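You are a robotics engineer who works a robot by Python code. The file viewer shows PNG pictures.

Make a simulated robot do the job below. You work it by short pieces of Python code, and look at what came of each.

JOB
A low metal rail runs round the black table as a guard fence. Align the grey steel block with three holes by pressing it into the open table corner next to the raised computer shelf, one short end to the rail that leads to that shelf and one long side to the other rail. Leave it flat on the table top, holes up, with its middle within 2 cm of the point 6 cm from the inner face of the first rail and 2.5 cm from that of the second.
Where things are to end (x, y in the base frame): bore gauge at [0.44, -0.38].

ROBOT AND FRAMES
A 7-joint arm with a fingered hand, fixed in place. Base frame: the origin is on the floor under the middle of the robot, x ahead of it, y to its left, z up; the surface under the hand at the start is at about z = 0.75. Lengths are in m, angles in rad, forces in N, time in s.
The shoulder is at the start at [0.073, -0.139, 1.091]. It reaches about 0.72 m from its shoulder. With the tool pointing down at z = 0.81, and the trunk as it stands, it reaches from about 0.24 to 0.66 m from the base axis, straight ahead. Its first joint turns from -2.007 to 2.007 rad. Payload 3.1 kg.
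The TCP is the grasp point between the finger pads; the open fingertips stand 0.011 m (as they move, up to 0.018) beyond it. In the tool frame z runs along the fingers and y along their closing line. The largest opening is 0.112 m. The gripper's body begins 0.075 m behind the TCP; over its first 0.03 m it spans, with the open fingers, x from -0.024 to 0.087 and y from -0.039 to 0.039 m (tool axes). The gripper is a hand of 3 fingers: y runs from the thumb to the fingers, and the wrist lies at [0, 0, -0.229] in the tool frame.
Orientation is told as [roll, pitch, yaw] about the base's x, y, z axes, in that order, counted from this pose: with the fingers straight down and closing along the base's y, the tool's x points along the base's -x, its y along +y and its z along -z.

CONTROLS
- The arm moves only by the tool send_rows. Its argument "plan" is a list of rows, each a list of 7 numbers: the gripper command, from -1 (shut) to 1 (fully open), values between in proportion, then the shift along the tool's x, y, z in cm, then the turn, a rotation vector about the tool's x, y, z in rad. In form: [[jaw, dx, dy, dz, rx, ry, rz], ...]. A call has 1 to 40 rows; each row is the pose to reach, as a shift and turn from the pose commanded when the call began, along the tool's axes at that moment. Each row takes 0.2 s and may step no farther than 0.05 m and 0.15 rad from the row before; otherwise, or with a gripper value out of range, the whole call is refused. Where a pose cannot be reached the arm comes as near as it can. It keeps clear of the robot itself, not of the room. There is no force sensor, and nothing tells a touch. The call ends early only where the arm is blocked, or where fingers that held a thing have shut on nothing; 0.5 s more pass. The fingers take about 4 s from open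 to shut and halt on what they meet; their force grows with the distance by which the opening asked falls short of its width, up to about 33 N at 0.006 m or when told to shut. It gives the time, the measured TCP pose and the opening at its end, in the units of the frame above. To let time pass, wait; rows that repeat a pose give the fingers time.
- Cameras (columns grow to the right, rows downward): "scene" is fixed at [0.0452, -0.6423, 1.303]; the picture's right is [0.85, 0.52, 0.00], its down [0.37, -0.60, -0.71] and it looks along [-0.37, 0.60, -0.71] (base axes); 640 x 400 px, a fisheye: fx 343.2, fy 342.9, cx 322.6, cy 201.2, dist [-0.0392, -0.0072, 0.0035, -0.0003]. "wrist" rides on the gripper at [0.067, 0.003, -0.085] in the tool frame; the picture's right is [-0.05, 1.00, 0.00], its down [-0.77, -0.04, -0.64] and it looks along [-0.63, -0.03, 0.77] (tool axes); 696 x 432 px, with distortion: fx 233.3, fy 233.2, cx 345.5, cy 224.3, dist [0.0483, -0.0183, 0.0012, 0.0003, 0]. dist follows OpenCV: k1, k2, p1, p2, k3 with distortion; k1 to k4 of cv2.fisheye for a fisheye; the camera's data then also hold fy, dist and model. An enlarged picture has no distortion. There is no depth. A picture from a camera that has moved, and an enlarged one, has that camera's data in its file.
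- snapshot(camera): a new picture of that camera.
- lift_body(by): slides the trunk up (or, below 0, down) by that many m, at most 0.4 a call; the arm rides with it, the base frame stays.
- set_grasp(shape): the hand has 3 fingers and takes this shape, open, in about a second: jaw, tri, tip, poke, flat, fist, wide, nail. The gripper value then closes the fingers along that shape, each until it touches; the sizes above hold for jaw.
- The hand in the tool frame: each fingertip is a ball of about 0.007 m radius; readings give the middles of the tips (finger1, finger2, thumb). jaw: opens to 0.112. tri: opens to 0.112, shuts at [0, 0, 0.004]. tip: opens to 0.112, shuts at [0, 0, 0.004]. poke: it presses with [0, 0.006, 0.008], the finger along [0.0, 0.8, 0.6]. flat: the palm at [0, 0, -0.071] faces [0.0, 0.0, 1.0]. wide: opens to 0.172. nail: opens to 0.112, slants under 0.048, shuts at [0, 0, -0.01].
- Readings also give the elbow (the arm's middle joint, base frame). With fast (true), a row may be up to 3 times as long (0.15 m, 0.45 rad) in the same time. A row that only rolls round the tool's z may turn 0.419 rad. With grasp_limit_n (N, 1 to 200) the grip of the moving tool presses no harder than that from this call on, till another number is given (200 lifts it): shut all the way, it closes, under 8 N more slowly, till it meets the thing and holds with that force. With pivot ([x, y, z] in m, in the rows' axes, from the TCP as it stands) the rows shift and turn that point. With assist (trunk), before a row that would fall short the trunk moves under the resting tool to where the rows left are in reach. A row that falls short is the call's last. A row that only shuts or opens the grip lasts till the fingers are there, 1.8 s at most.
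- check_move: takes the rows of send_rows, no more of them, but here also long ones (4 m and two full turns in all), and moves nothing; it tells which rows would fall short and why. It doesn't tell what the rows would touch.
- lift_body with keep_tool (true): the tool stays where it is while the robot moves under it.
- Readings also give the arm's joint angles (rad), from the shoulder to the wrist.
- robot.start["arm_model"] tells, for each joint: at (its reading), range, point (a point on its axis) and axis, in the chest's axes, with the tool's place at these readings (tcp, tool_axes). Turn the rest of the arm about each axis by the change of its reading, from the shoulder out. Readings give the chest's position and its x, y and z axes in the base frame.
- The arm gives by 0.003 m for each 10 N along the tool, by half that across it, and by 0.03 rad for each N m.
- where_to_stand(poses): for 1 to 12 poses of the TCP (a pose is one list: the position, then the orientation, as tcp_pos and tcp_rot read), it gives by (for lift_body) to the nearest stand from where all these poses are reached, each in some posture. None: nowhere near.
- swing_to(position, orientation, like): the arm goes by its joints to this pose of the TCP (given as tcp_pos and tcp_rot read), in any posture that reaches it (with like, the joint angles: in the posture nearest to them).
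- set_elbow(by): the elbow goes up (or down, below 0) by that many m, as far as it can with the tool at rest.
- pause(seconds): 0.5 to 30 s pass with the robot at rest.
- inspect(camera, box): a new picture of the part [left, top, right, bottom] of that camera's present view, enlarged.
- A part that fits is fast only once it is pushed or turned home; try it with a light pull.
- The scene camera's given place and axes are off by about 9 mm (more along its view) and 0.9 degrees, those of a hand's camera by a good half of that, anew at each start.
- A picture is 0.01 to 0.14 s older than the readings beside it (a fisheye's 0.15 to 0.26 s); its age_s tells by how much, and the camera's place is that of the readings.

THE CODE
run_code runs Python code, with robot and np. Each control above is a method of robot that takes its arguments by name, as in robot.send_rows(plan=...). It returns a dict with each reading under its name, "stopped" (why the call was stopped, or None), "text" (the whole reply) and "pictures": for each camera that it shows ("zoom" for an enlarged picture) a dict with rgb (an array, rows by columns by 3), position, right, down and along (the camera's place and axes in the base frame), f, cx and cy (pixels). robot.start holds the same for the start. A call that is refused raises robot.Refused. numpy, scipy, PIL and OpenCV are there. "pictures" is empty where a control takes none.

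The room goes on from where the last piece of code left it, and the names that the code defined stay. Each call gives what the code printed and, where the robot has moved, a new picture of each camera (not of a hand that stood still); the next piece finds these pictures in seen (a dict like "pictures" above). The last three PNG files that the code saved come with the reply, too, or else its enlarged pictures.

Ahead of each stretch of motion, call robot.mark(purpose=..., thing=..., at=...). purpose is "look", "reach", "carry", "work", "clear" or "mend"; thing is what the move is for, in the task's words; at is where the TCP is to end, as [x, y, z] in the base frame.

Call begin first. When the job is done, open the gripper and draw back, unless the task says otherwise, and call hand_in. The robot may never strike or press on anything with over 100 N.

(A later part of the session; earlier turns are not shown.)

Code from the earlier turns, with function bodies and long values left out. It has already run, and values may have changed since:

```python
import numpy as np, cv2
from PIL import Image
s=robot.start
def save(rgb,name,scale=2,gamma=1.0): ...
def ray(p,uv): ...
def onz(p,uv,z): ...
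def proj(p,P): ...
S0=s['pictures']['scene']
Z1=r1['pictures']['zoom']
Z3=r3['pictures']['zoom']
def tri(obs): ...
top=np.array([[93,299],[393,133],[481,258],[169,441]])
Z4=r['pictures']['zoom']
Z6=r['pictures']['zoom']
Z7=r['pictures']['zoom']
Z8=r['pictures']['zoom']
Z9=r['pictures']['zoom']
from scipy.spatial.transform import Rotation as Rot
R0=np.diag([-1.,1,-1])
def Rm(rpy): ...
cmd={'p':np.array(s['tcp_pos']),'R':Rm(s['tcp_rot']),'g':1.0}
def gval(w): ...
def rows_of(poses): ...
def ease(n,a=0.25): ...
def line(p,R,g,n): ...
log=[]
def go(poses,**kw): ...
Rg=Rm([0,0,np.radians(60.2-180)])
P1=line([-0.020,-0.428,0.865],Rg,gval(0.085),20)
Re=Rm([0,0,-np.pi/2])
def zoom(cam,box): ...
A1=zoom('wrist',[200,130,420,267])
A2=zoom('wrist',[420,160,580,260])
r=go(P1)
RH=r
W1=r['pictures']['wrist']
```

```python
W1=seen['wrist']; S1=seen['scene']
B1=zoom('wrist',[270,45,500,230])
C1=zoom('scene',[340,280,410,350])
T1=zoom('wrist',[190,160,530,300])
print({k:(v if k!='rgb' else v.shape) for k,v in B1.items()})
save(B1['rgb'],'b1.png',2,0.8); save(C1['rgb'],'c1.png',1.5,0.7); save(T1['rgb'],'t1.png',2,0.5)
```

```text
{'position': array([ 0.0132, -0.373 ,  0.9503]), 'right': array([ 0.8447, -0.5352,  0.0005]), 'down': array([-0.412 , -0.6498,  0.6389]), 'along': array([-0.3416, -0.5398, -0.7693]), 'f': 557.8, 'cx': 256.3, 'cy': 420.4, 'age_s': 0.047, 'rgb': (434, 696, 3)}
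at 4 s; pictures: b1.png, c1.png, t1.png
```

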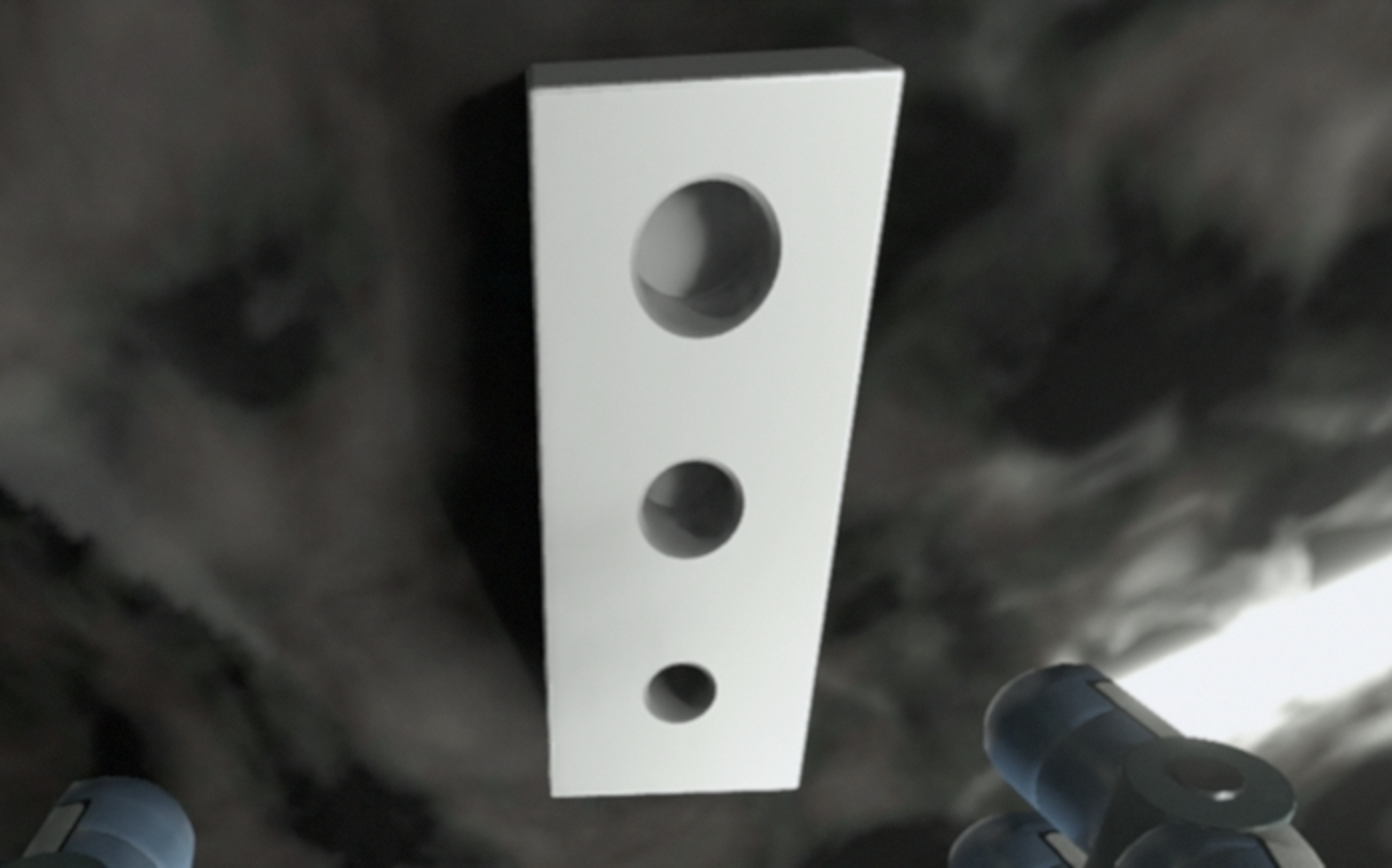

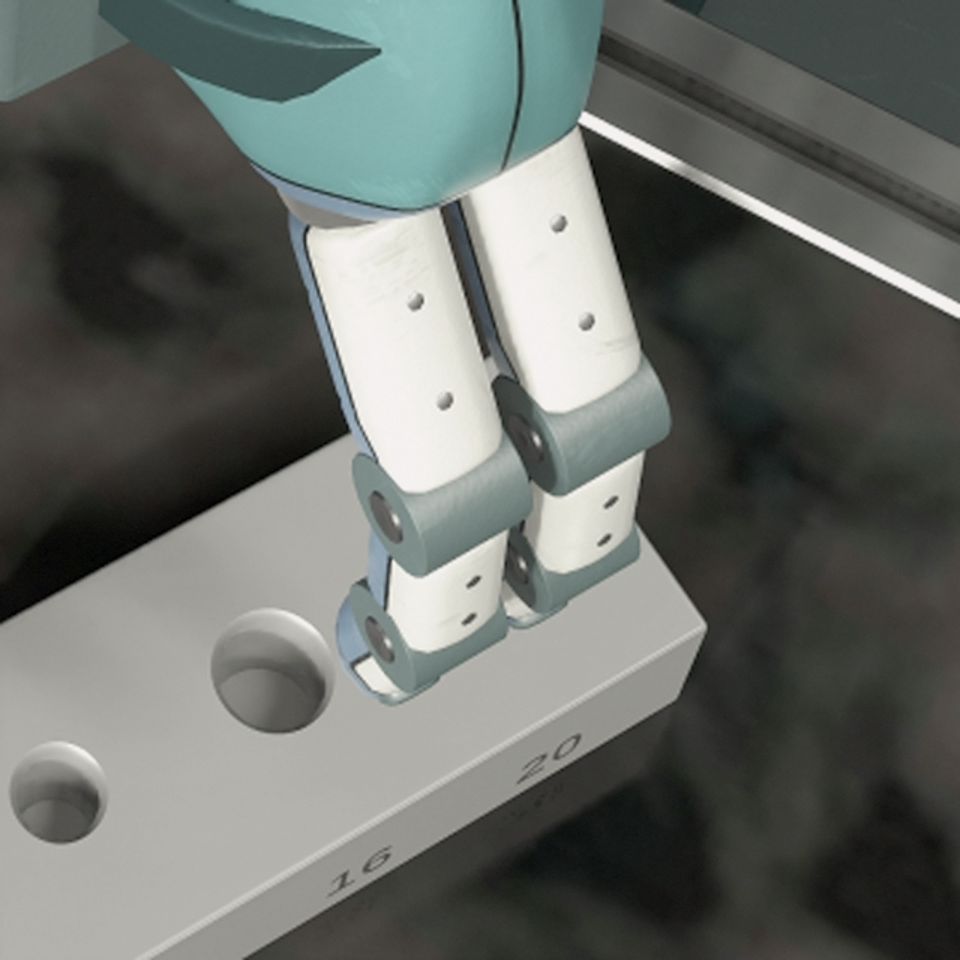

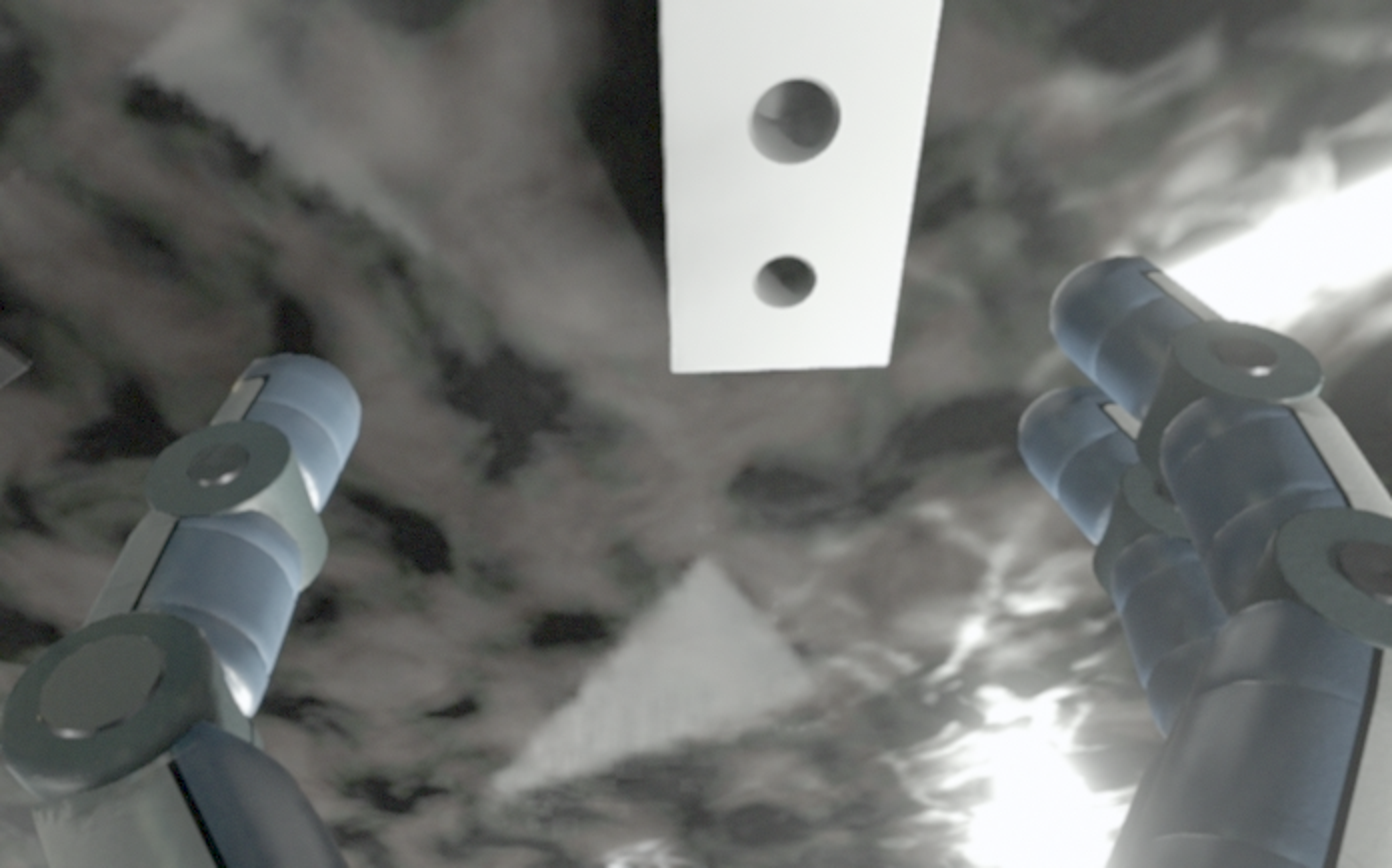

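```python
topw=np.array([[551,798],[528,88],[905,68],[799,789]])/2-0.25
for z in (0.77,0.775,0.78,0.785):
    P=onz(B1,topw,z); print(z,P.mean(0),[round(float(np.linalg.norm(P[i]-P[(i+1)%4])),4) for i in range(4)], np.degrees(np.arctan2(*(P[1]-P[0]+P[2]-P[3])[[1,0]])))
for a,b in zip(top,topw): print(tri([(Z1,a),(B1,b)]))
def tips(r): return np.array(r['tcp_pos'])+np.array(r['fingertips'])@Rm(r['tcp_rot']).T
def overlay(p,pts,name,scale=2,gamma=0.6,rad=None):
    a=(255*(p['rgb']/255.)**gamma).astype(np.uint8)
    a=cv2.resize(a,None,fx=scale,fy=scale,interpolation=cv2.INTER_CUBIC)
    for P,u in zip(pts,proj(p,pts)):
        c=tuple(int(round(x)) for x in (u+0.5)*scale-0.5)
        cv2.circle(a,c,2,(255,0,0),-1)
        if rad: cv2.circle(a,c,int(scale*p['f']*rad/((P-p['position'])@p['along'])),(255,0,0),1)
    Image.fromarray(a).save(name)
overlay(T1,tips(RH),'t1.png',2,0.5,0.007); overlay(C1,tips(RH),'c1.png',1.5,0.7,0.007); overlay(Z6,tips(s),'z6.png',1.5,0.7,0.007)
print(proj(T1,tips(RH))*2)
```

```text
0.77 [-0.0026 -0.4541  0.77  ] [0.1205, 0.0503, 0.1204, 0.0502] 60.32509173947944
0.775 [-0.0022 -0.4518  0.775 ] [0.1171, 0.0489, 0.1171, 0.0488] 60.32509173947944
0.78 [-0.0017 -0.4496  0.78  ] [0.1138, 0.0475, 0.1137, 0.0474] 60.325091739479426
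0.785 [-0.0013 -0.4473  0.785 ] [0.1105, 0.0461, 0.1104, 0.046] 60.325091739479426
(array([-0.056 , -0.4761,  0.7972]), [np.float64(0.011373589982380559), np.float64(0.011373589982380609)])
(array([ 0.0003, -0.3852,  0.8235]), [np.float64(0.007417615896973057), np.float64(0.007417615896973075)])
(array([ 0.0363, -0.4046,  0.8164]), [np.float64(0.003574128739980739), np.float64(0.0035741287399807206)])
(array([-0.0163, -0.4976,  0.7976]), [np.float64(0.0092391391827023), np.float64(0.00923913918270229)])
[[1097.104   262.1017]
 [1058.3506  410.2398]
 [ 207.2099  379.6985]]
at 4 s; pictures: t1.png, c1.png, z6.png
```

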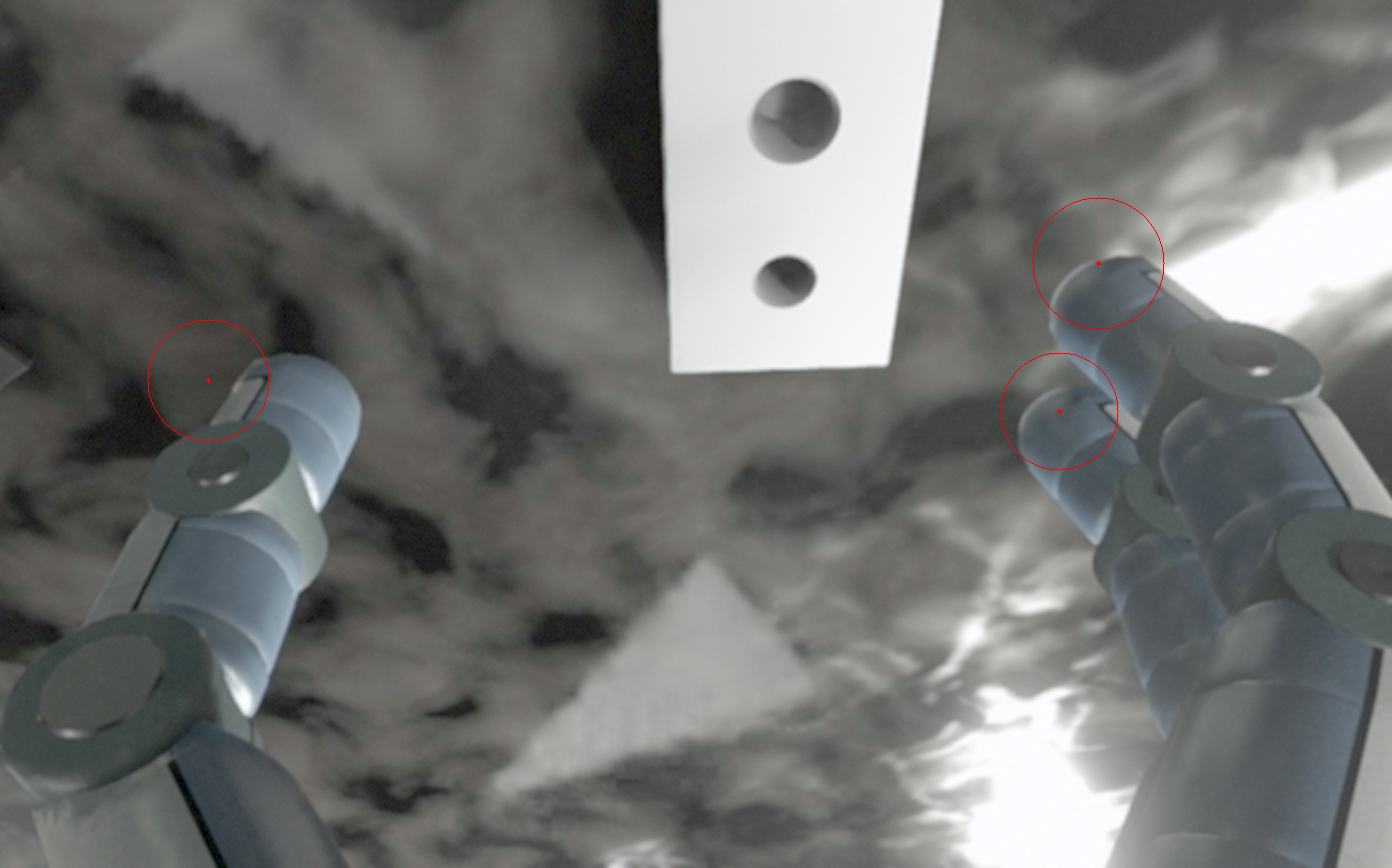

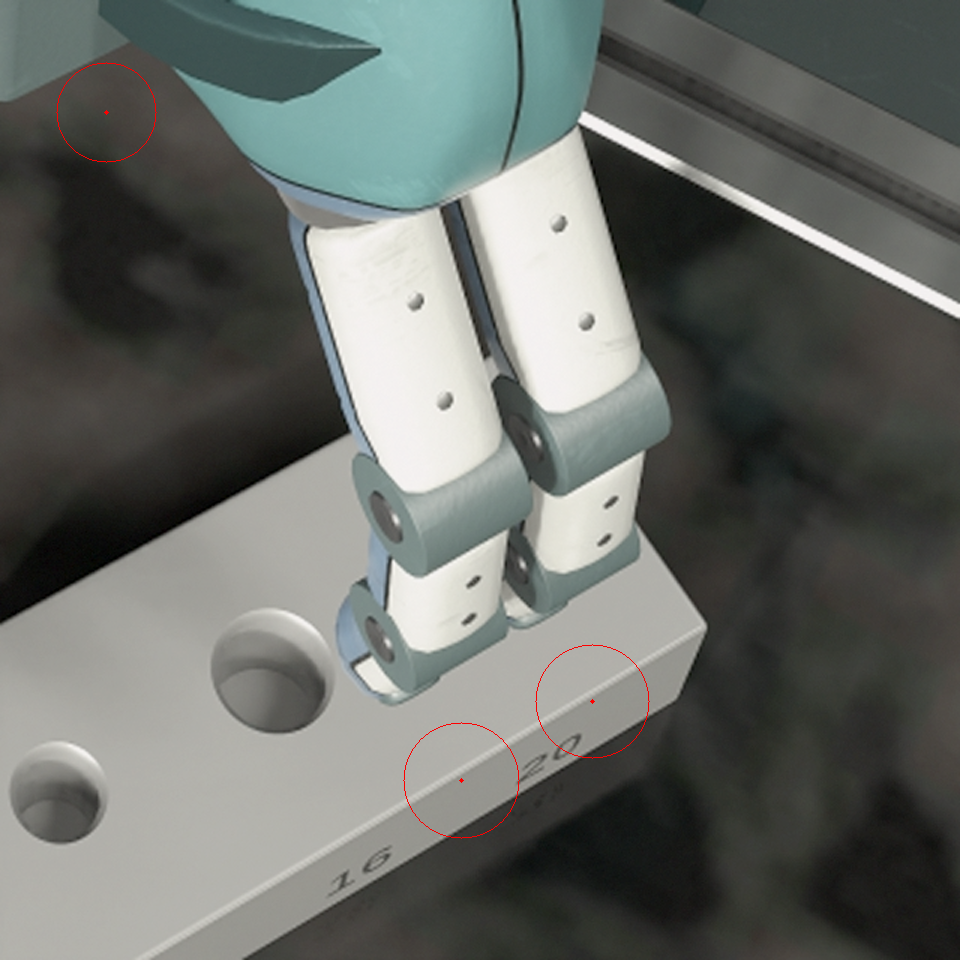

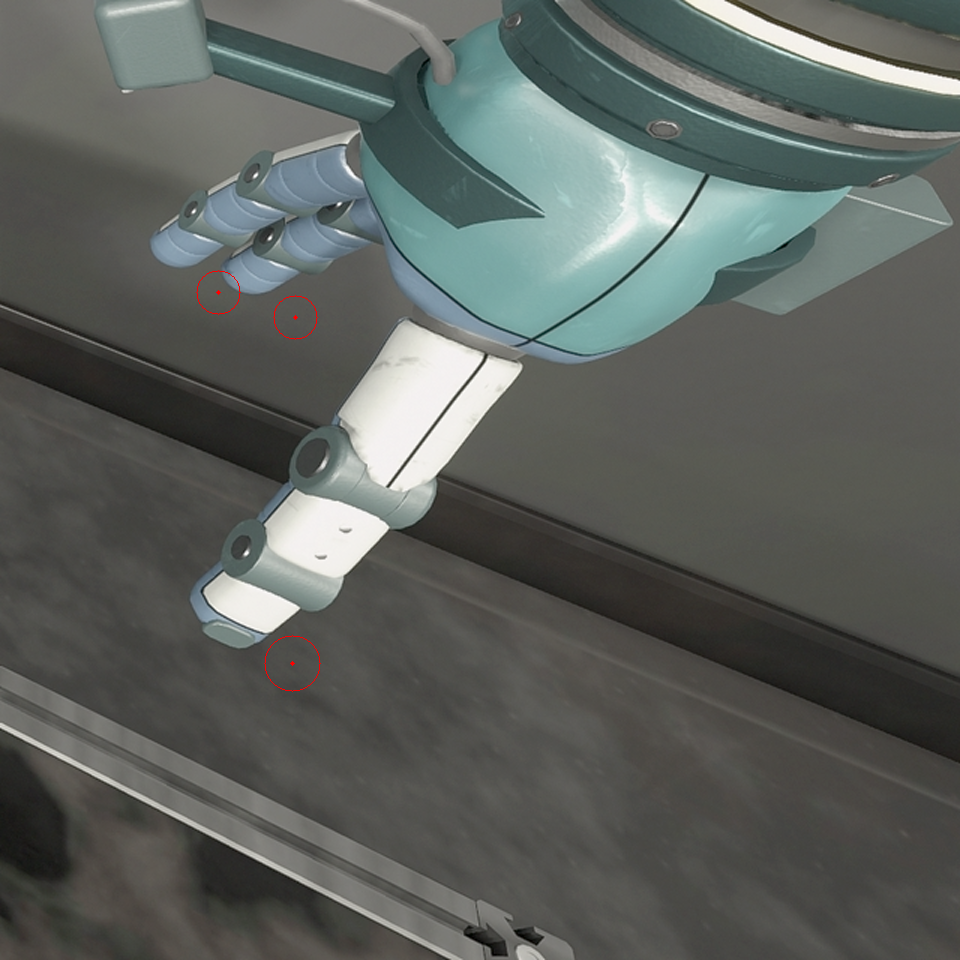

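```python
from scipy.optimize import least_squares
def corr(p,x):
    M=np.stack([p['right'],p['down'],p['along']],1)
    q=dict(p); q['position']=p['position']+M@x[:3]
    M2=M@Rot.from_rotvec(x[3:6]).as_matrix()
    q['right'],q['down'],q['along']=M2.T
    return q
def blk(x,y,z,a,L=0.12,Wd=0.05):
    u=np.array([np.cos(a),np.sin(a),0]);v=np.array([-np.sin(a),np.cos(a),0]);c=np.array([x,y,z])
    return np.array([c-u*L/2+v*Wd/2,c+u*L/2+v*Wd/2,c+u*L/2-v*Wd/2,c-u*L/2-v*Wd/2])
def err(p,P,uv,sig):
    P=np.array(P).reshape(-1,3); d=ray(p,uv); v=P-p['position']
    return ((v-d*np.sum(v*d,1,keepdims=True))/sig).ravel()
def res0(x):
    xs,xw=x[:6],x[6:12]; B=blk(*x[12:16]); h=x[16]; post=np.array([x[17],x[18],x[14]-h+0.003])
    r=[xs[:3]/[0.009,0.009,0.014],xs[3:]/0.016,xw[:3]/[0.005,0.005,0.008],xw[3:]/0.009]
    r.append(err(corr(T1,xw),tips(RH),np.array([[1115,318],[1075,442],[297,413]])/2,0.0008))
    r.append(err(corr(A2,xw),tips(s)[:2],[[305,175],[250,305]],0.001))
    r.append(err(corr(A1,xw),tips(s)[2],[[118,303]],0.001))
    r.append(err(corr(Z6,xs),tips(s),np.array([[173,245],[245,271],[232,607]])/1.5,0.0015))
    r.append(err(corr(C1,xs),tips(RH)[:2],np.array([[520,572],[390,645]])/1.5,0.0015))
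    r.append(err(corr(Z1,xs),B,top,0.0006))
    r.append(err(corr(Z1,xs),B[[0,2,3]]-[0,0,h],[[94,328],[469,288],[167,468]],0.0006))
    r.append(err(corr(B1,xw),B,topw,0.0005))
    r.append(err(corr(B1,xw),B[[1,2]]-[0,0,h],np.array([[529,65],[857,46]])/2-0.25,0.0005))
    r.append(err(corr(Z7,xs),post,np.array([487,443])/1.5,0.001))
    r.append(err(corr(Z3,xw),post,[335,255],0.002))
    return np.concatenate(r)
x0=np.r_[np.zeros(12),-0.01,-0.44,0.775,1.05,0.025,0.48,-0.305]
F=least_squares(res0,x0); X=F.x
sd=np.sqrt(np.diag(np.linalg.inv(F.jac.T@F.jac)))
print(X,'\n',sd,'\n',F.cost,np.degrees(X[15])); print(np.round(F.fun,1))
zt=X[14]-X[16]
print('inner corner',onz(corr(Z7,X[:6]),np.array([343,495])/1.5,zt),onz(corr(Z3,X[6:12]),[297,224],zt))
```

```text
[ 0.0084  0.0028 -0.0054 -0.0261 -0.0017  0.0024 -0.0055 -0.0041 -0.0106
  0.0007 -0.0094 -0.0029 -0.0035 -0.441   0.7765  1.0483  0.0266  0.484
 -0.3065] 
 [0.0031 0.0032 0.0017 0.006  0.0054 0.0046 0.001  0.0008 0.0008 0.0049
 0.0063 0.0044 0.0005 0.0007 0.0009 0.0053 0.0012 0.0026 0.0023] 
 11.736477678889884 60.06150592096554
[ 0.9  0.3 -0.4 -1.6 -0.1  0.2 -1.1 -0.8 -1.3  0.1 -1.  -0.3  0.1  0.6
 -0.5  0.1 -0.3  0.3  0.1 -0.4  0.1  0.2 -0.7 -0.3  0.2  0.3  0.3  0.5
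  1.4 -0.5  0.5 -0.4 -0.2  0.7 -0.1  0.3 -0.6  0.3 -0.1 -0.8  1.4  0.7
 -0.7  1.1  0.5  0.1  0.3  0.1  0.2 -0.1 -0.1 -0.3  0.   0.   0.4 -0.8
 -0.3  0.2  0.1 -0.  -0.6 -0.3 -0.1  0.3 -0.2 -0.1 -0.5  0.3  0.   0.1
  0.6 -0.1  0.3  0.5 -0.1 -0.2 -0.3  0.3 -0.5  0.3  0.   0.4 -0.5  0.2
 -0.1  0.1  0.   0.2 -0.2  0.1]
inner corner [[ 0.469  -0.322   0.7499]] [[ 0.4697 -0.3206  0.7499]]
at 4 s; pictures: none, as the robot has not moved
```

```python
pg=np.array([-0.003,-0.4415,0.767])
p0=cmd['p'].copy(); n=10; poses=[]
for u in ease(n,0.35):
    w=min(1,u/0.65); w=w*w*(3-2*w) if False else 1-(1-w)**2
    poses.append((cmd['g']+(gval(0.076)-cmd['g'])*u,np.r_[p0[:2]+(pg-p0)[:2]*w,p0[2]+(pg-p0)[2]*u],Rg))
robot.mark(purpose='reach',thing='grey steel block with three holes',at=pg.tolist())
RG=go(poses)
B2=zoom('wrist',[180,40,560,330]); C2=zoom('scene',[305,290,410,380])
save(B2['rgb'],'b2.png',2,0.7); save(C2['rgb'],'c2.png',1.5,0.7)
```

```text
t: 7.9
tcp_pos: [-0.0067, -0.4481, 0.787]
tcp_rot: [-0.062, -0.013, -2.075]
gripper_width: 0.076
shape: jaw
fingertips: [[0.01, 0.0447, 0.0057], [-0.0105, 0.0452, 0.0048], [-0.0004, -0.0397, 0.0048]]
joint angles: [1.62, 0.094, 0.948, 1.874, -0.195, 0.332, -1.025]
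elbow: [0.0226, -0.3474, 1.2201]
joints allow a turn about the tool's z of: [4.363, -2.094]
trunk travel left (down, up): [-0.688, 0.302]
chest position: [-0.0006, -0.0019, 1.1104]
chest axes: [[1.0, 0.0001, 0.0013], [-0.0001, 1.0, 0.0012], [-0.0013, -0.0012, 1.0]]
stopped in row 10: the arm was blocked; the commanded pose is now the measured one
at 8 s; pictures: scene, wrist, b2.png, c2.png
```

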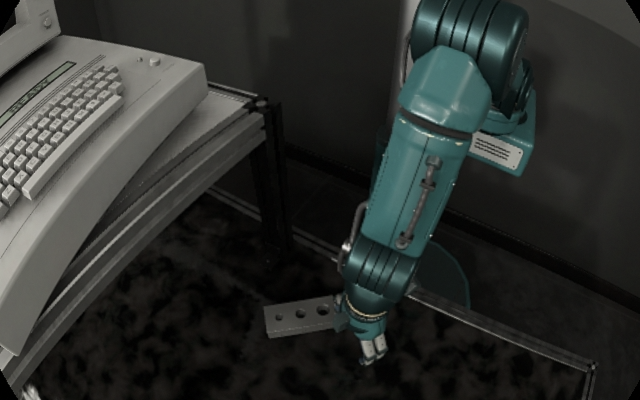

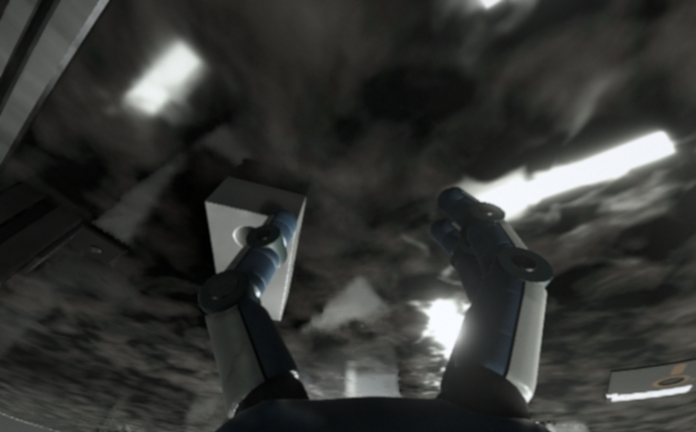

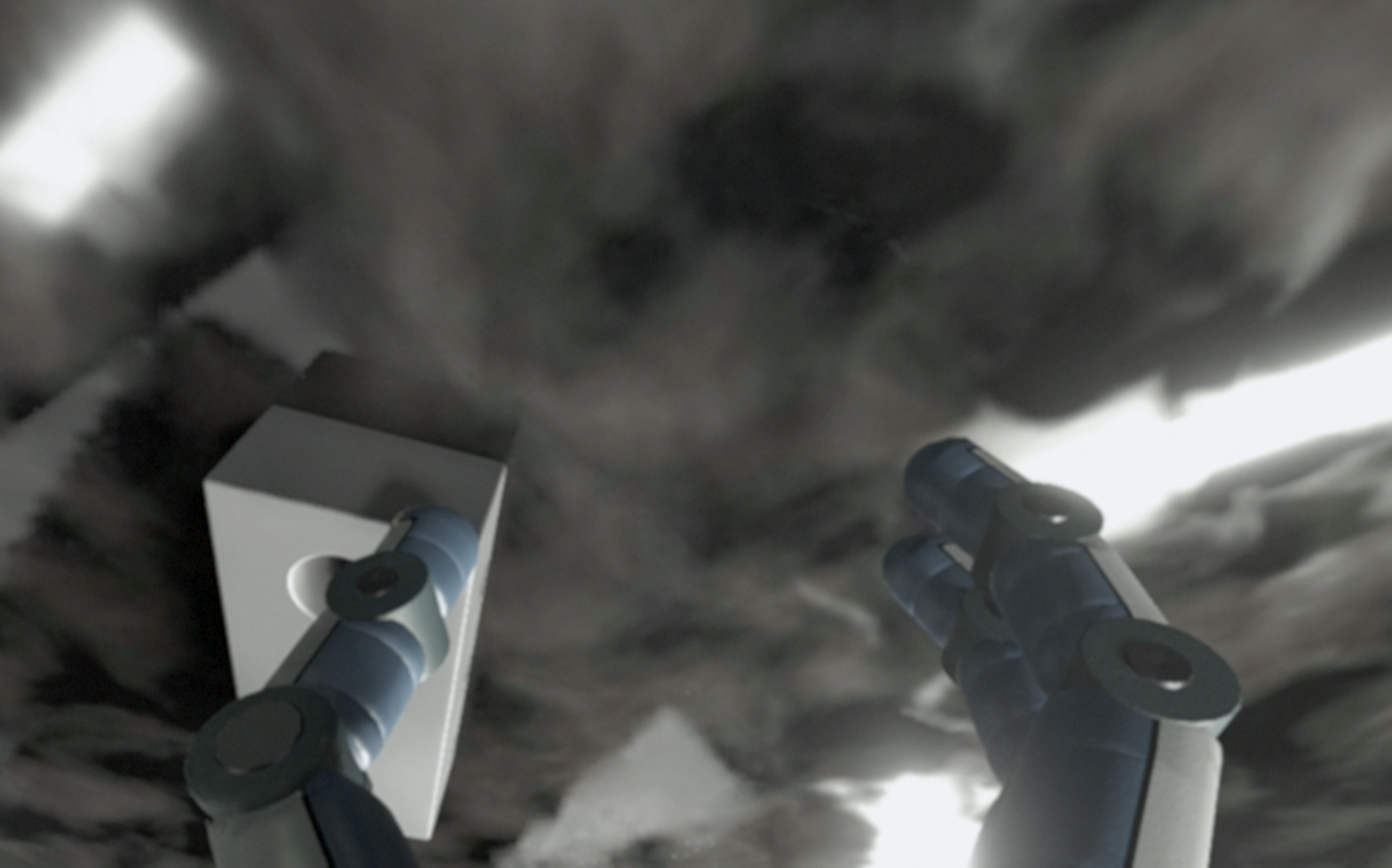

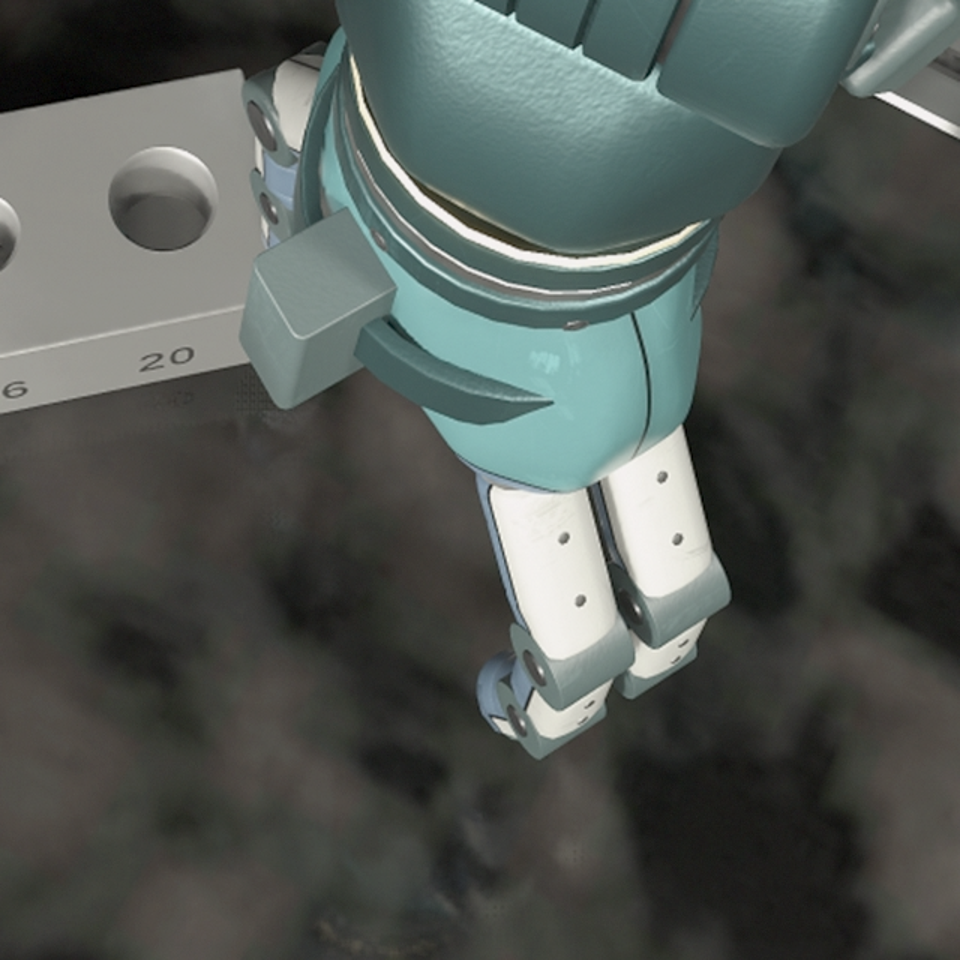

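```python
cmd.update(p=np.array(RG['tcp_pos']),R=Rm(RG['tcp_rot']),g=gval(0.076))
def go(poses,**kw):
    r=robot.send_rows(plan=rows_of(poses),**kw)
    g,p,R=poses[-1]; cmd.update(p=np.array(p),R=R,g=g)
    if r['stopped'] and 'measured' in r['text']: cmd.update(p=np.array(r['tcp_pos']),R=Rm(r['tcp_rot']))
    log.append(r); print(r['text']); return r
print(tips(RG))
C3=zoom('scene',[255,270,355,360])
sn=robot.snapshot(camera='scene'); print(sn['text']); S3=sn['pictures']['scene']
C4=zoom('scene',[0,40,440,400])
save(C3['rgb'],'c3.png',1.5,0.7); save(S3['rgb'],'s3.png',2,0.6); save(C4['rgb'],'c4.png',1.5,0.6)
```

```text
[[ 0.0368 -0.4608  0.7784]
 [ 0.0274 -0.479   0.7795]
 [-0.0419 -0.4292  0.7847]]
taken
at 8 s; pictures: c3.png, s3.png, c4.png
```

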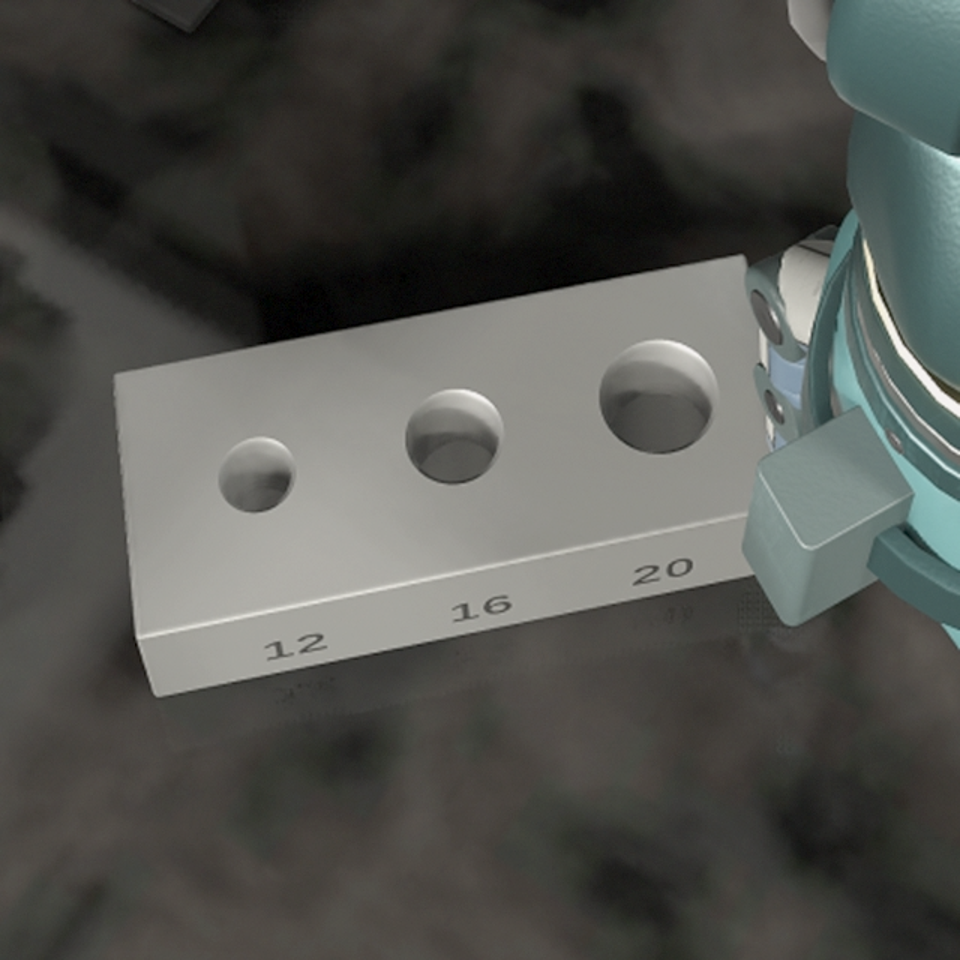

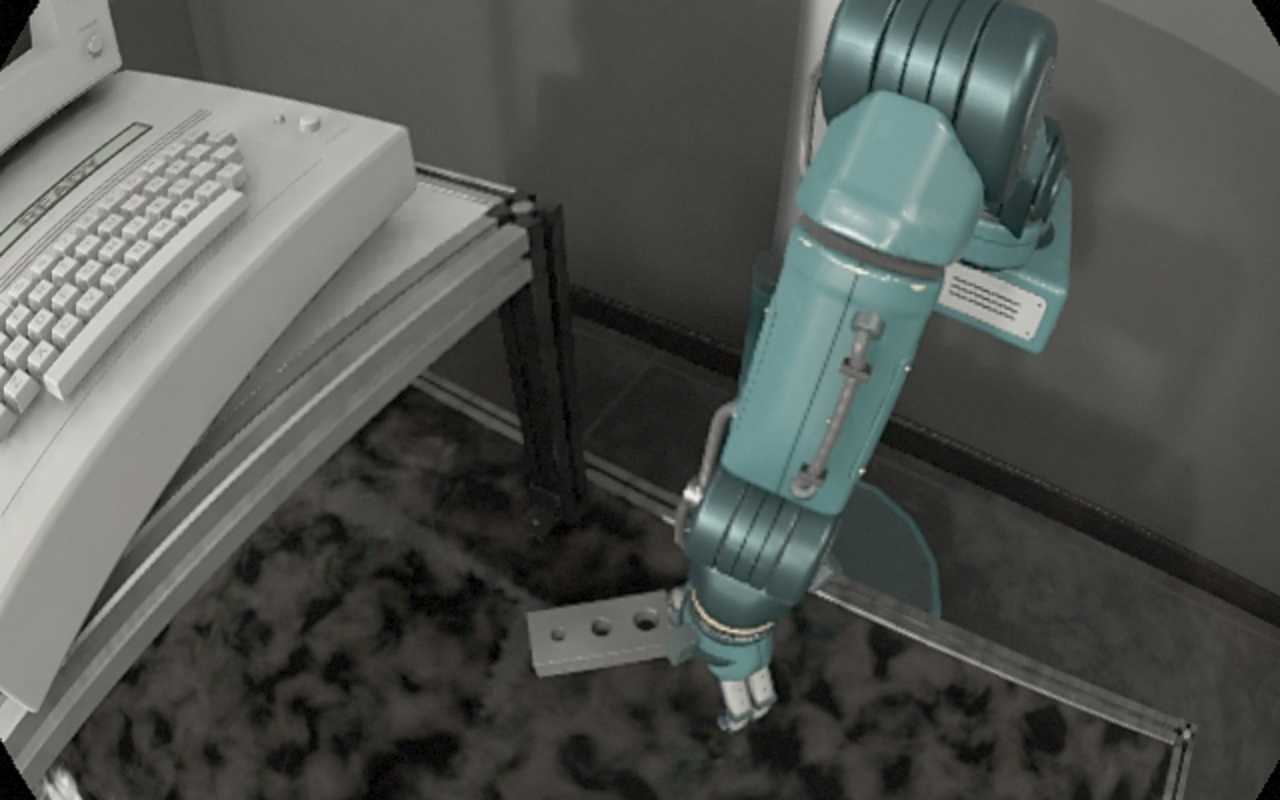

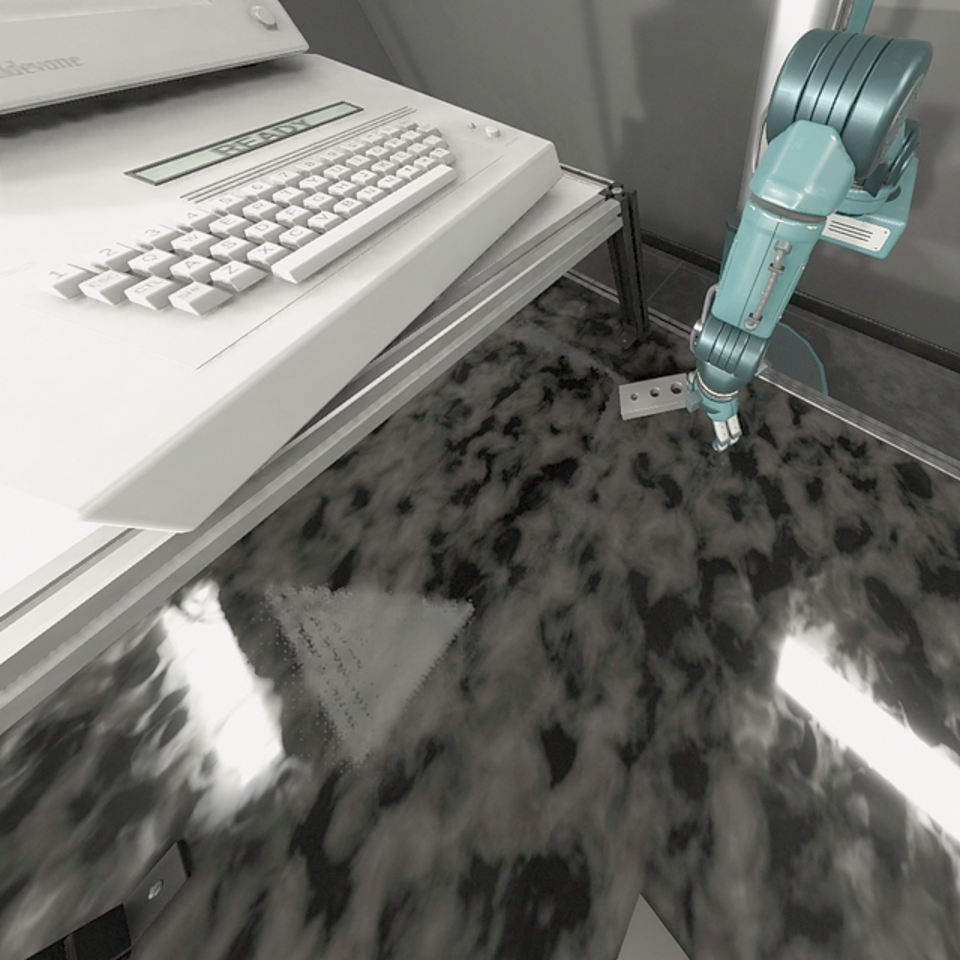

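```python
def res1(x):
    xs,xw=x[:6],x[6:12]; B=blk(x[19],x[20],x[14],x[21]); h=x[16]
    r=[res0(x[:19])]
    r.append(err(corr(C3,xs),B[[0,1,3]],np.array([[114,374],[745,254],[137,638]])/1.5,0.0006))
    r.append(err(corr(C3,xs),B[[3]]-[0,0,h],np.array([[157,697]])/1.5,0.0006))
    r.append(err(corr(B2,xw),B[[1]],np.array([[203,482]])/2,0.0007))
    r.append(err(corr(B2,xw),B[[1,2]]-[0,0,h],np.array([[275,404],[508,464]])/2,0.0007))
    return np.concatenate(r)
F=least_squares(res1,np.r_[X,-0.09,-0.45,0.7]); X1=F.x
print(X1,F.cost,np.degrees(X1[21])); print(np.round(F.fun[-21:],1))
xs,xw=X1[:6],X1[6:12]
print(blk(X1[19],X1[20],X1[14],X1[21]))
pb=onz(corr(Z4,xs),np.array([[332,598],[437,483]])/1.5,0.75); print('post base',pb)
for z in (1.05,1.07,1.09,1.11): print(z,onz(corr(C4,xs),np.array([[618,190],[636,190],[620,205],[190,530],[562,178],[0,660]])/1.5,z))
```

```text
[ 0.0082  0.0022 -0.0049 -0.0276 -0.001   0.0028 -0.0055 -0.0041 -0.0107
  0.0005 -0.0094 -0.0024 -0.0035 -0.4411  0.7766  1.0475  0.0276  0.4849
 -0.3063 -0.1019 -0.4587  0.7506] 12.896074702948422 43.006120662174474
[ 0.2  0.4  0.1 -0.3 -0.3 -0.   0.2 -0.  -0.1  0.1 -0.1 -0.   0.5  0.
 -0.5 -0.3  0.2  0.3 -0.3 -0.3  0.3]
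[[-0.1628 -0.4813  0.7766]
 [-0.075  -0.3995  0.7766]
 [-0.0409 -0.436   0.7766]
 [-0.1287 -0.5179  0.7766]]
post base [[-0.2042 -0.3685  0.75  ]
 [-0.2022 -0.3333  0.75  ]]
1.05 [[-0.2515 -0.3146  1.05  ]
 [-0.2277 -0.3001  1.05  ]
 [-0.2228 -0.3459  1.05  ]
 [-0.224  -0.7856  1.05  ]
 [-0.3531 -0.3326  1.05  ]
 [-0.2322 -0.854   1.05  ]]
1.07 [[-0.2275 -0.3403  1.07  ]
 [-0.2056 -0.327   1.07  ]
 [-0.201  -0.3691  1.07  ]
 [-0.2021 -0.7744  1.07  ]
 [-0.3211 -0.3569  1.07  ]
 [-0.2097 -0.8374  1.07  ]]
1.09 [[-0.2034 -0.366   1.09  ]
 [-0.1834 -0.3538  1.09  ]
 [-0.1792 -0.3924  1.09  ]
 [-0.1802 -0.7631  1.09  ]
 [-0.2891 -0.3812  1.09  ]
 [-0.1872 -0.8208  1.09  ]]
1.11 [[-0.1794 -0.3917  1.11  ]
 [-0.1612 -0.3807  1.11  ]
 [-0.1574 -0.4156  1.11  ]
 [-0.1583 -0.7519  1.11  ]
 [-0.2571 -0.4055  1.11  ]
 [-0.1646 -0.8042  1.11  ]]
at 8 s; pictures: none, as the robot has not moved
```

```python
def bez(ctrl,R,g,n,a=0.3):
    ctrl=[cmd['p'].copy()]+[np.array(c,float) for c in ctrl]
    from math import comb
    m=len(ctrl)-1; tt=np.linspace(0,1,400)
    C=sum(comb(m,i)*(tt**i*(1-tt)**(m-i))[:,None]*ctrl[i] for i in range(m+1))
    L=np.r_[0,np.cumsum(np.linalg.norm(np.diff(C,axis=0),axis=1))];L/=L[-1]
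    rv=Rot.from_matrix(cmd['R'].T@R).as_rotvec()
    return [(cmd['g']+(g-cmd['g'])*u,np.array([np.interp(u,L,C[:,k]) for k in range(3)]),cmd['R']@Rot.from_rotvec(rv*u).as_matrix()) for u in ease(n,a)]
Rg=Rm([0,0,X1[21]-np.pi])
ph=np.array([X1[19],X1[20],0.825])
poses=bez([cmd['p']+[0,0,0.05],ph+[0.02,0,0.01],ph],Rg,gval(0.085),12)
for q in poses: print(q[1])
print(robot.check_move(plan=rows_of(poses))['text'])
robot.mark(purpose='mend',thing='grey steel block with three holes',at=ph.tolist())
RH2=go(poses)
B3=zoom('wrist',[220,40,500,260]); C5=zoom('scene',[200,130,420,380])
save(B3['rgb'],'b3.png',2,0.7); save(C5['rgb'],'c5.png',1.5,0.7)
```

```text
[-0.0067 -0.4481  0.789 ]
[-0.0074 -0.4482  0.7949]
[-0.0104 -0.4486  0.8043]
[-0.0183 -0.4497  0.815 ]
[-0.03   -0.4512  0.8229]
[-0.0433 -0.4529  0.8277]
[-0.0572 -0.4547  0.8301]
[-0.0714 -0.4563  0.8307]
[-0.0848 -0.4576  0.8296]
[-0.0944 -0.4584  0.8277]
[-0.1001 -0.4586  0.8258]
[-0.1019 -0.4587  0.825 ]
every row is in reach
fingertips at the last pose, as now bent (base frame): [[-0.064, -0.483, 0.82], [-0.078, -0.496, 0.82], [-0.129, -0.427, 0.82]]
t: 11.5
tcp_pos: [-0.1018, -0.4565, 0.8244]
tcp_rot: [0.007, 0.007, -2.391]
gripper_width: 0.0851
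shape: jaw
fingertips: [[0.01, 0.0497, 0.0047], [-0.0104, 0.0495, 0.0048], [0.0001, -0.0503, 0.0038]]
joint angles: [1.693, 0.311, 0.888, 1.728, 0.019, 0.524, -1.201]
elbow: [-0.0437, -0.3253, 1.2338]
joints allow a turn about the tool's z of: [4.363, -1.92]
trunk travel left (down, up): [-0.688, 0.302]
chest position: [-0.001, -0.0026, 1.111]
chest axes: [[1.0, 0.0, 0.0016], [0.0, 1.0, 0.0018], [-0.0016, -0.0018, 1.0]]
at 12 s; pictures: scene, wrist, b3.png, c5.png
```

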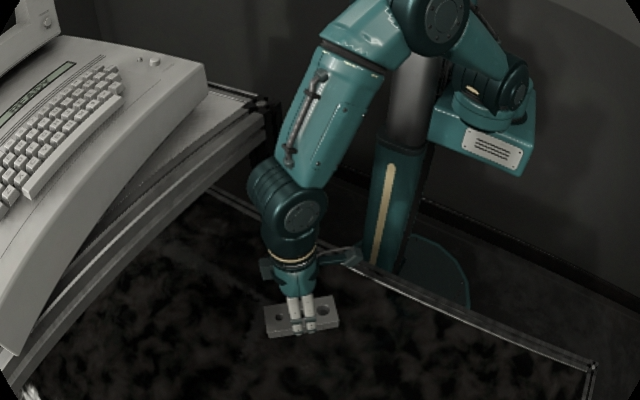

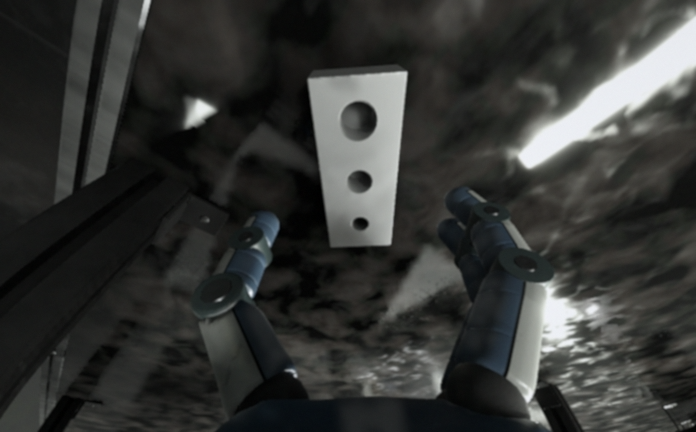

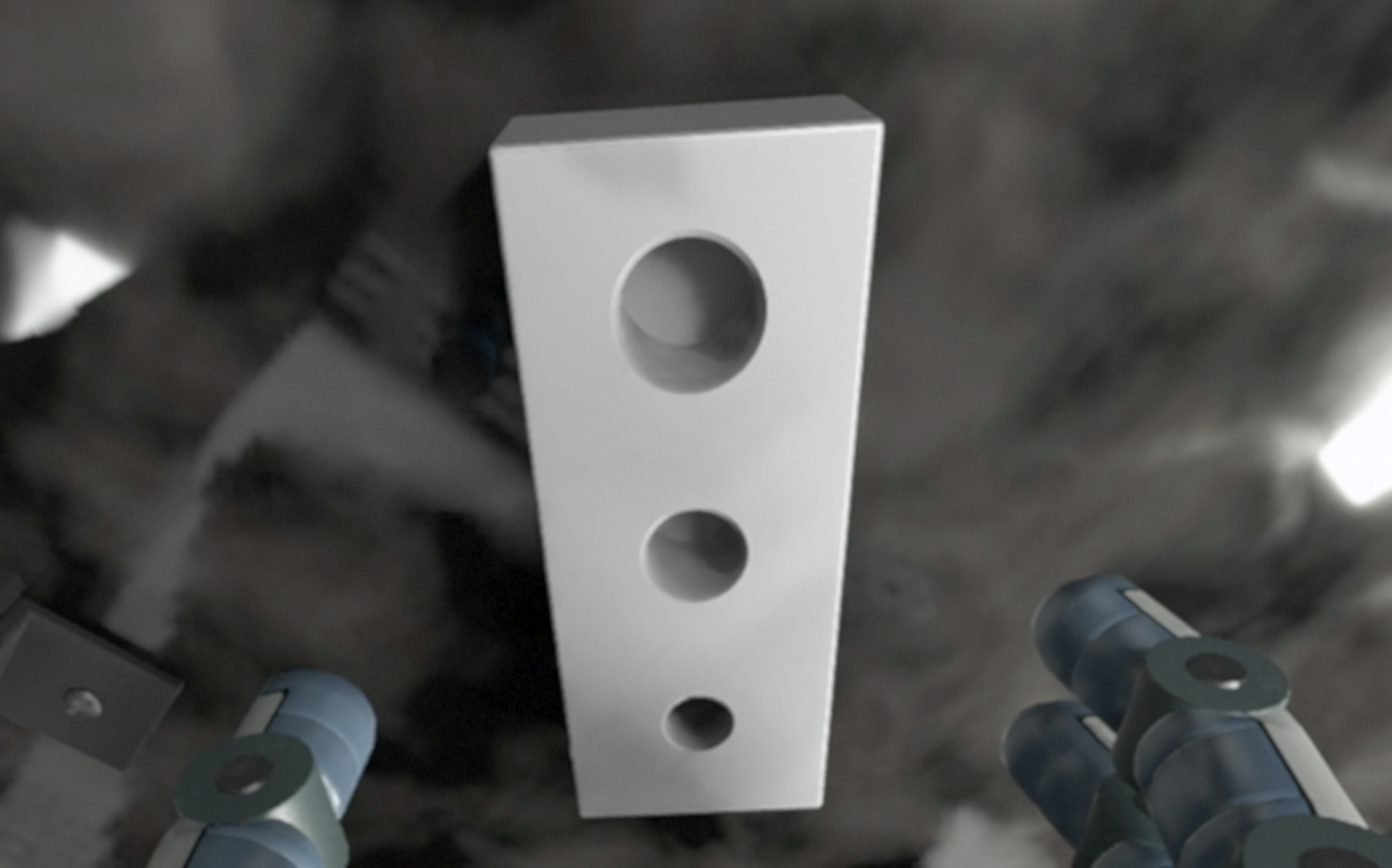

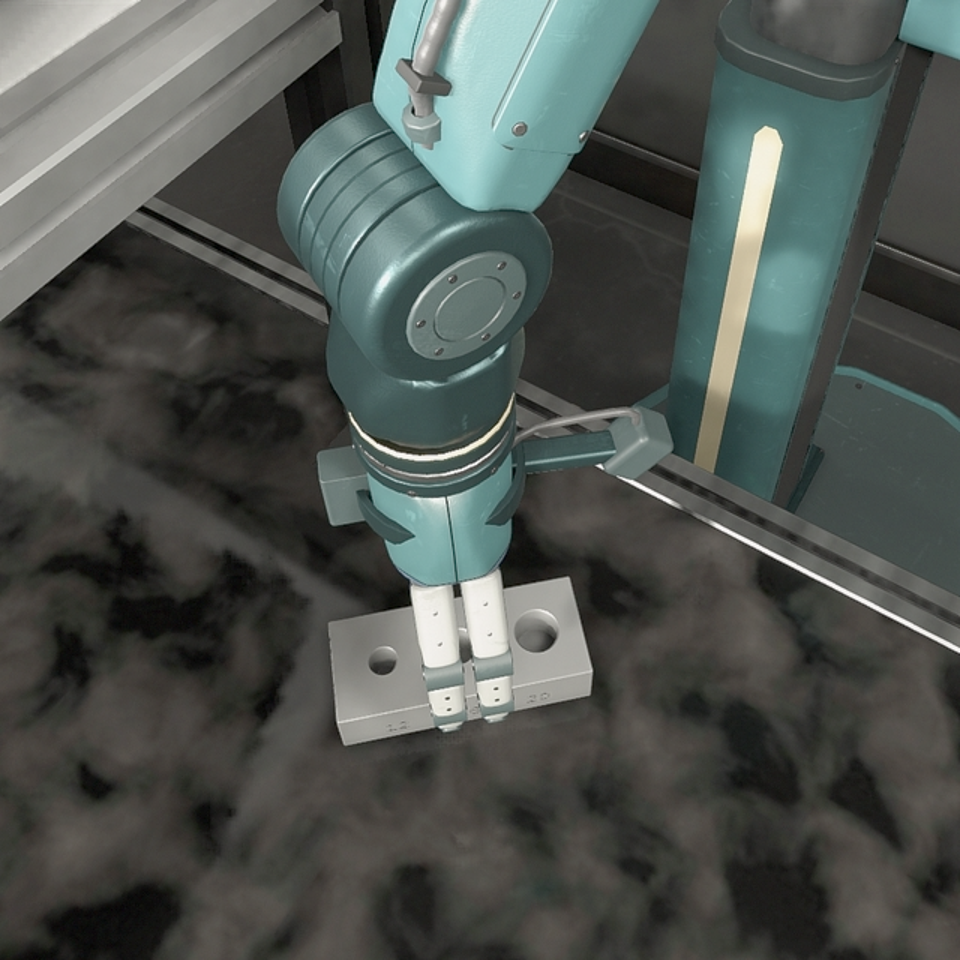

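```python
tw3=np.array([[580,818],[488,150],[885,120],[823,807]])/2-0.25
def res2(x):
    xs,xw=x[:6],x[6:12]; B=blk(x[19],x[20],x[14],x[21]); h=x[16]
    r=[res1(x)]
    r.append(err(corr(B3,xw),B,tw3,0.0006))
    r.append(err(corr(B3,xw),B[[1,2]]-[0,0,h],np.array([[513,116],[843,94]])/2,0.0006))
    return np.concatenate(r)
F=least_squares(res2,X1); X2=F.x; xs,xw=X2[:6],X2[6:12]
print(X2,F.cost,np.degrees(X2[21]))
P=onz(corr(B3,xw),tw3,X2[14]); c=P.mean(0); print(c,[np.linalg.norm(P[i]-P[(i+1)%4]) for i in range(4)],np.degrees(np.arctan2(*(P[1]-P[0]+P[2]-P[3])[[1,0]])))
assert np.linalg.norm(c[:2]-ph[:2])<0.005
pg=np.array([c[0]-0.0007,c[1]-0.0015,0.7665])
robot.mark(purpose='reach',thing='grey steel block with three holes',at=pg.tolist())
RG2=go(line(pg,Rg,gval(0.074),8))
B4=zoom('wrist',[180,60,560,340]); C6=zoom('scene',[255,270,355,360])
save(B4['rgb'],'b4.png',2,0.7); save(C6['rgb'],'c6.png',1.5,0.7)
```

```text
[ 0.0061  0.0021 -0.0033 -0.0292  0.004   0.0025 -0.0052 -0.0043 -0.0109
 -0.0001 -0.0103  0.0026 -0.003  -0.4411  0.7766  1.0441  0.0272  0.4861
 -0.307  -0.1008 -0.458   0.7525] 18.500809972449417 43.11513568880868
[-0.1005 -0.4577  0.7766] [np.float64(0.11921908155016055), np.float64(0.050035394971638975), np.float64(0.11939448208785328), np.float64(0.05012548514632369)] 43.20948042187994
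t: 13.5
tcp_pos: [-0.0998, -0.4567, 0.7658]
tcp_rot: [0.007, 0.007, -2.391]
gripper_width: 0.0737
shape: jaw
fingertips: [[0.0099, 0.0438, 0.0043], [-0.0093, 0.0433, 0.0042], [-0.0004, -0.0448, 0.0027]]
joint angles: [1.695, 0.304, 1.091, 1.635, 0.024, 0.414, -1.201]
elbow: [-0.05, -0.3469, 1.191]
joints allow a turn about the tool's z of: [4.363, -1.92]
trunk travel left (down, up): [-0.688, 0.302]
chest position: [-0.0011, -0.0026, 1.111]
chest axes: [[1.0, 0.0, 0.0017], [0.0, 1.0, 0.0018], [-0.0017, -0.0018, 1.0]]
at 14 s; pictures: scene, wrist, b4.png, c6.png
```

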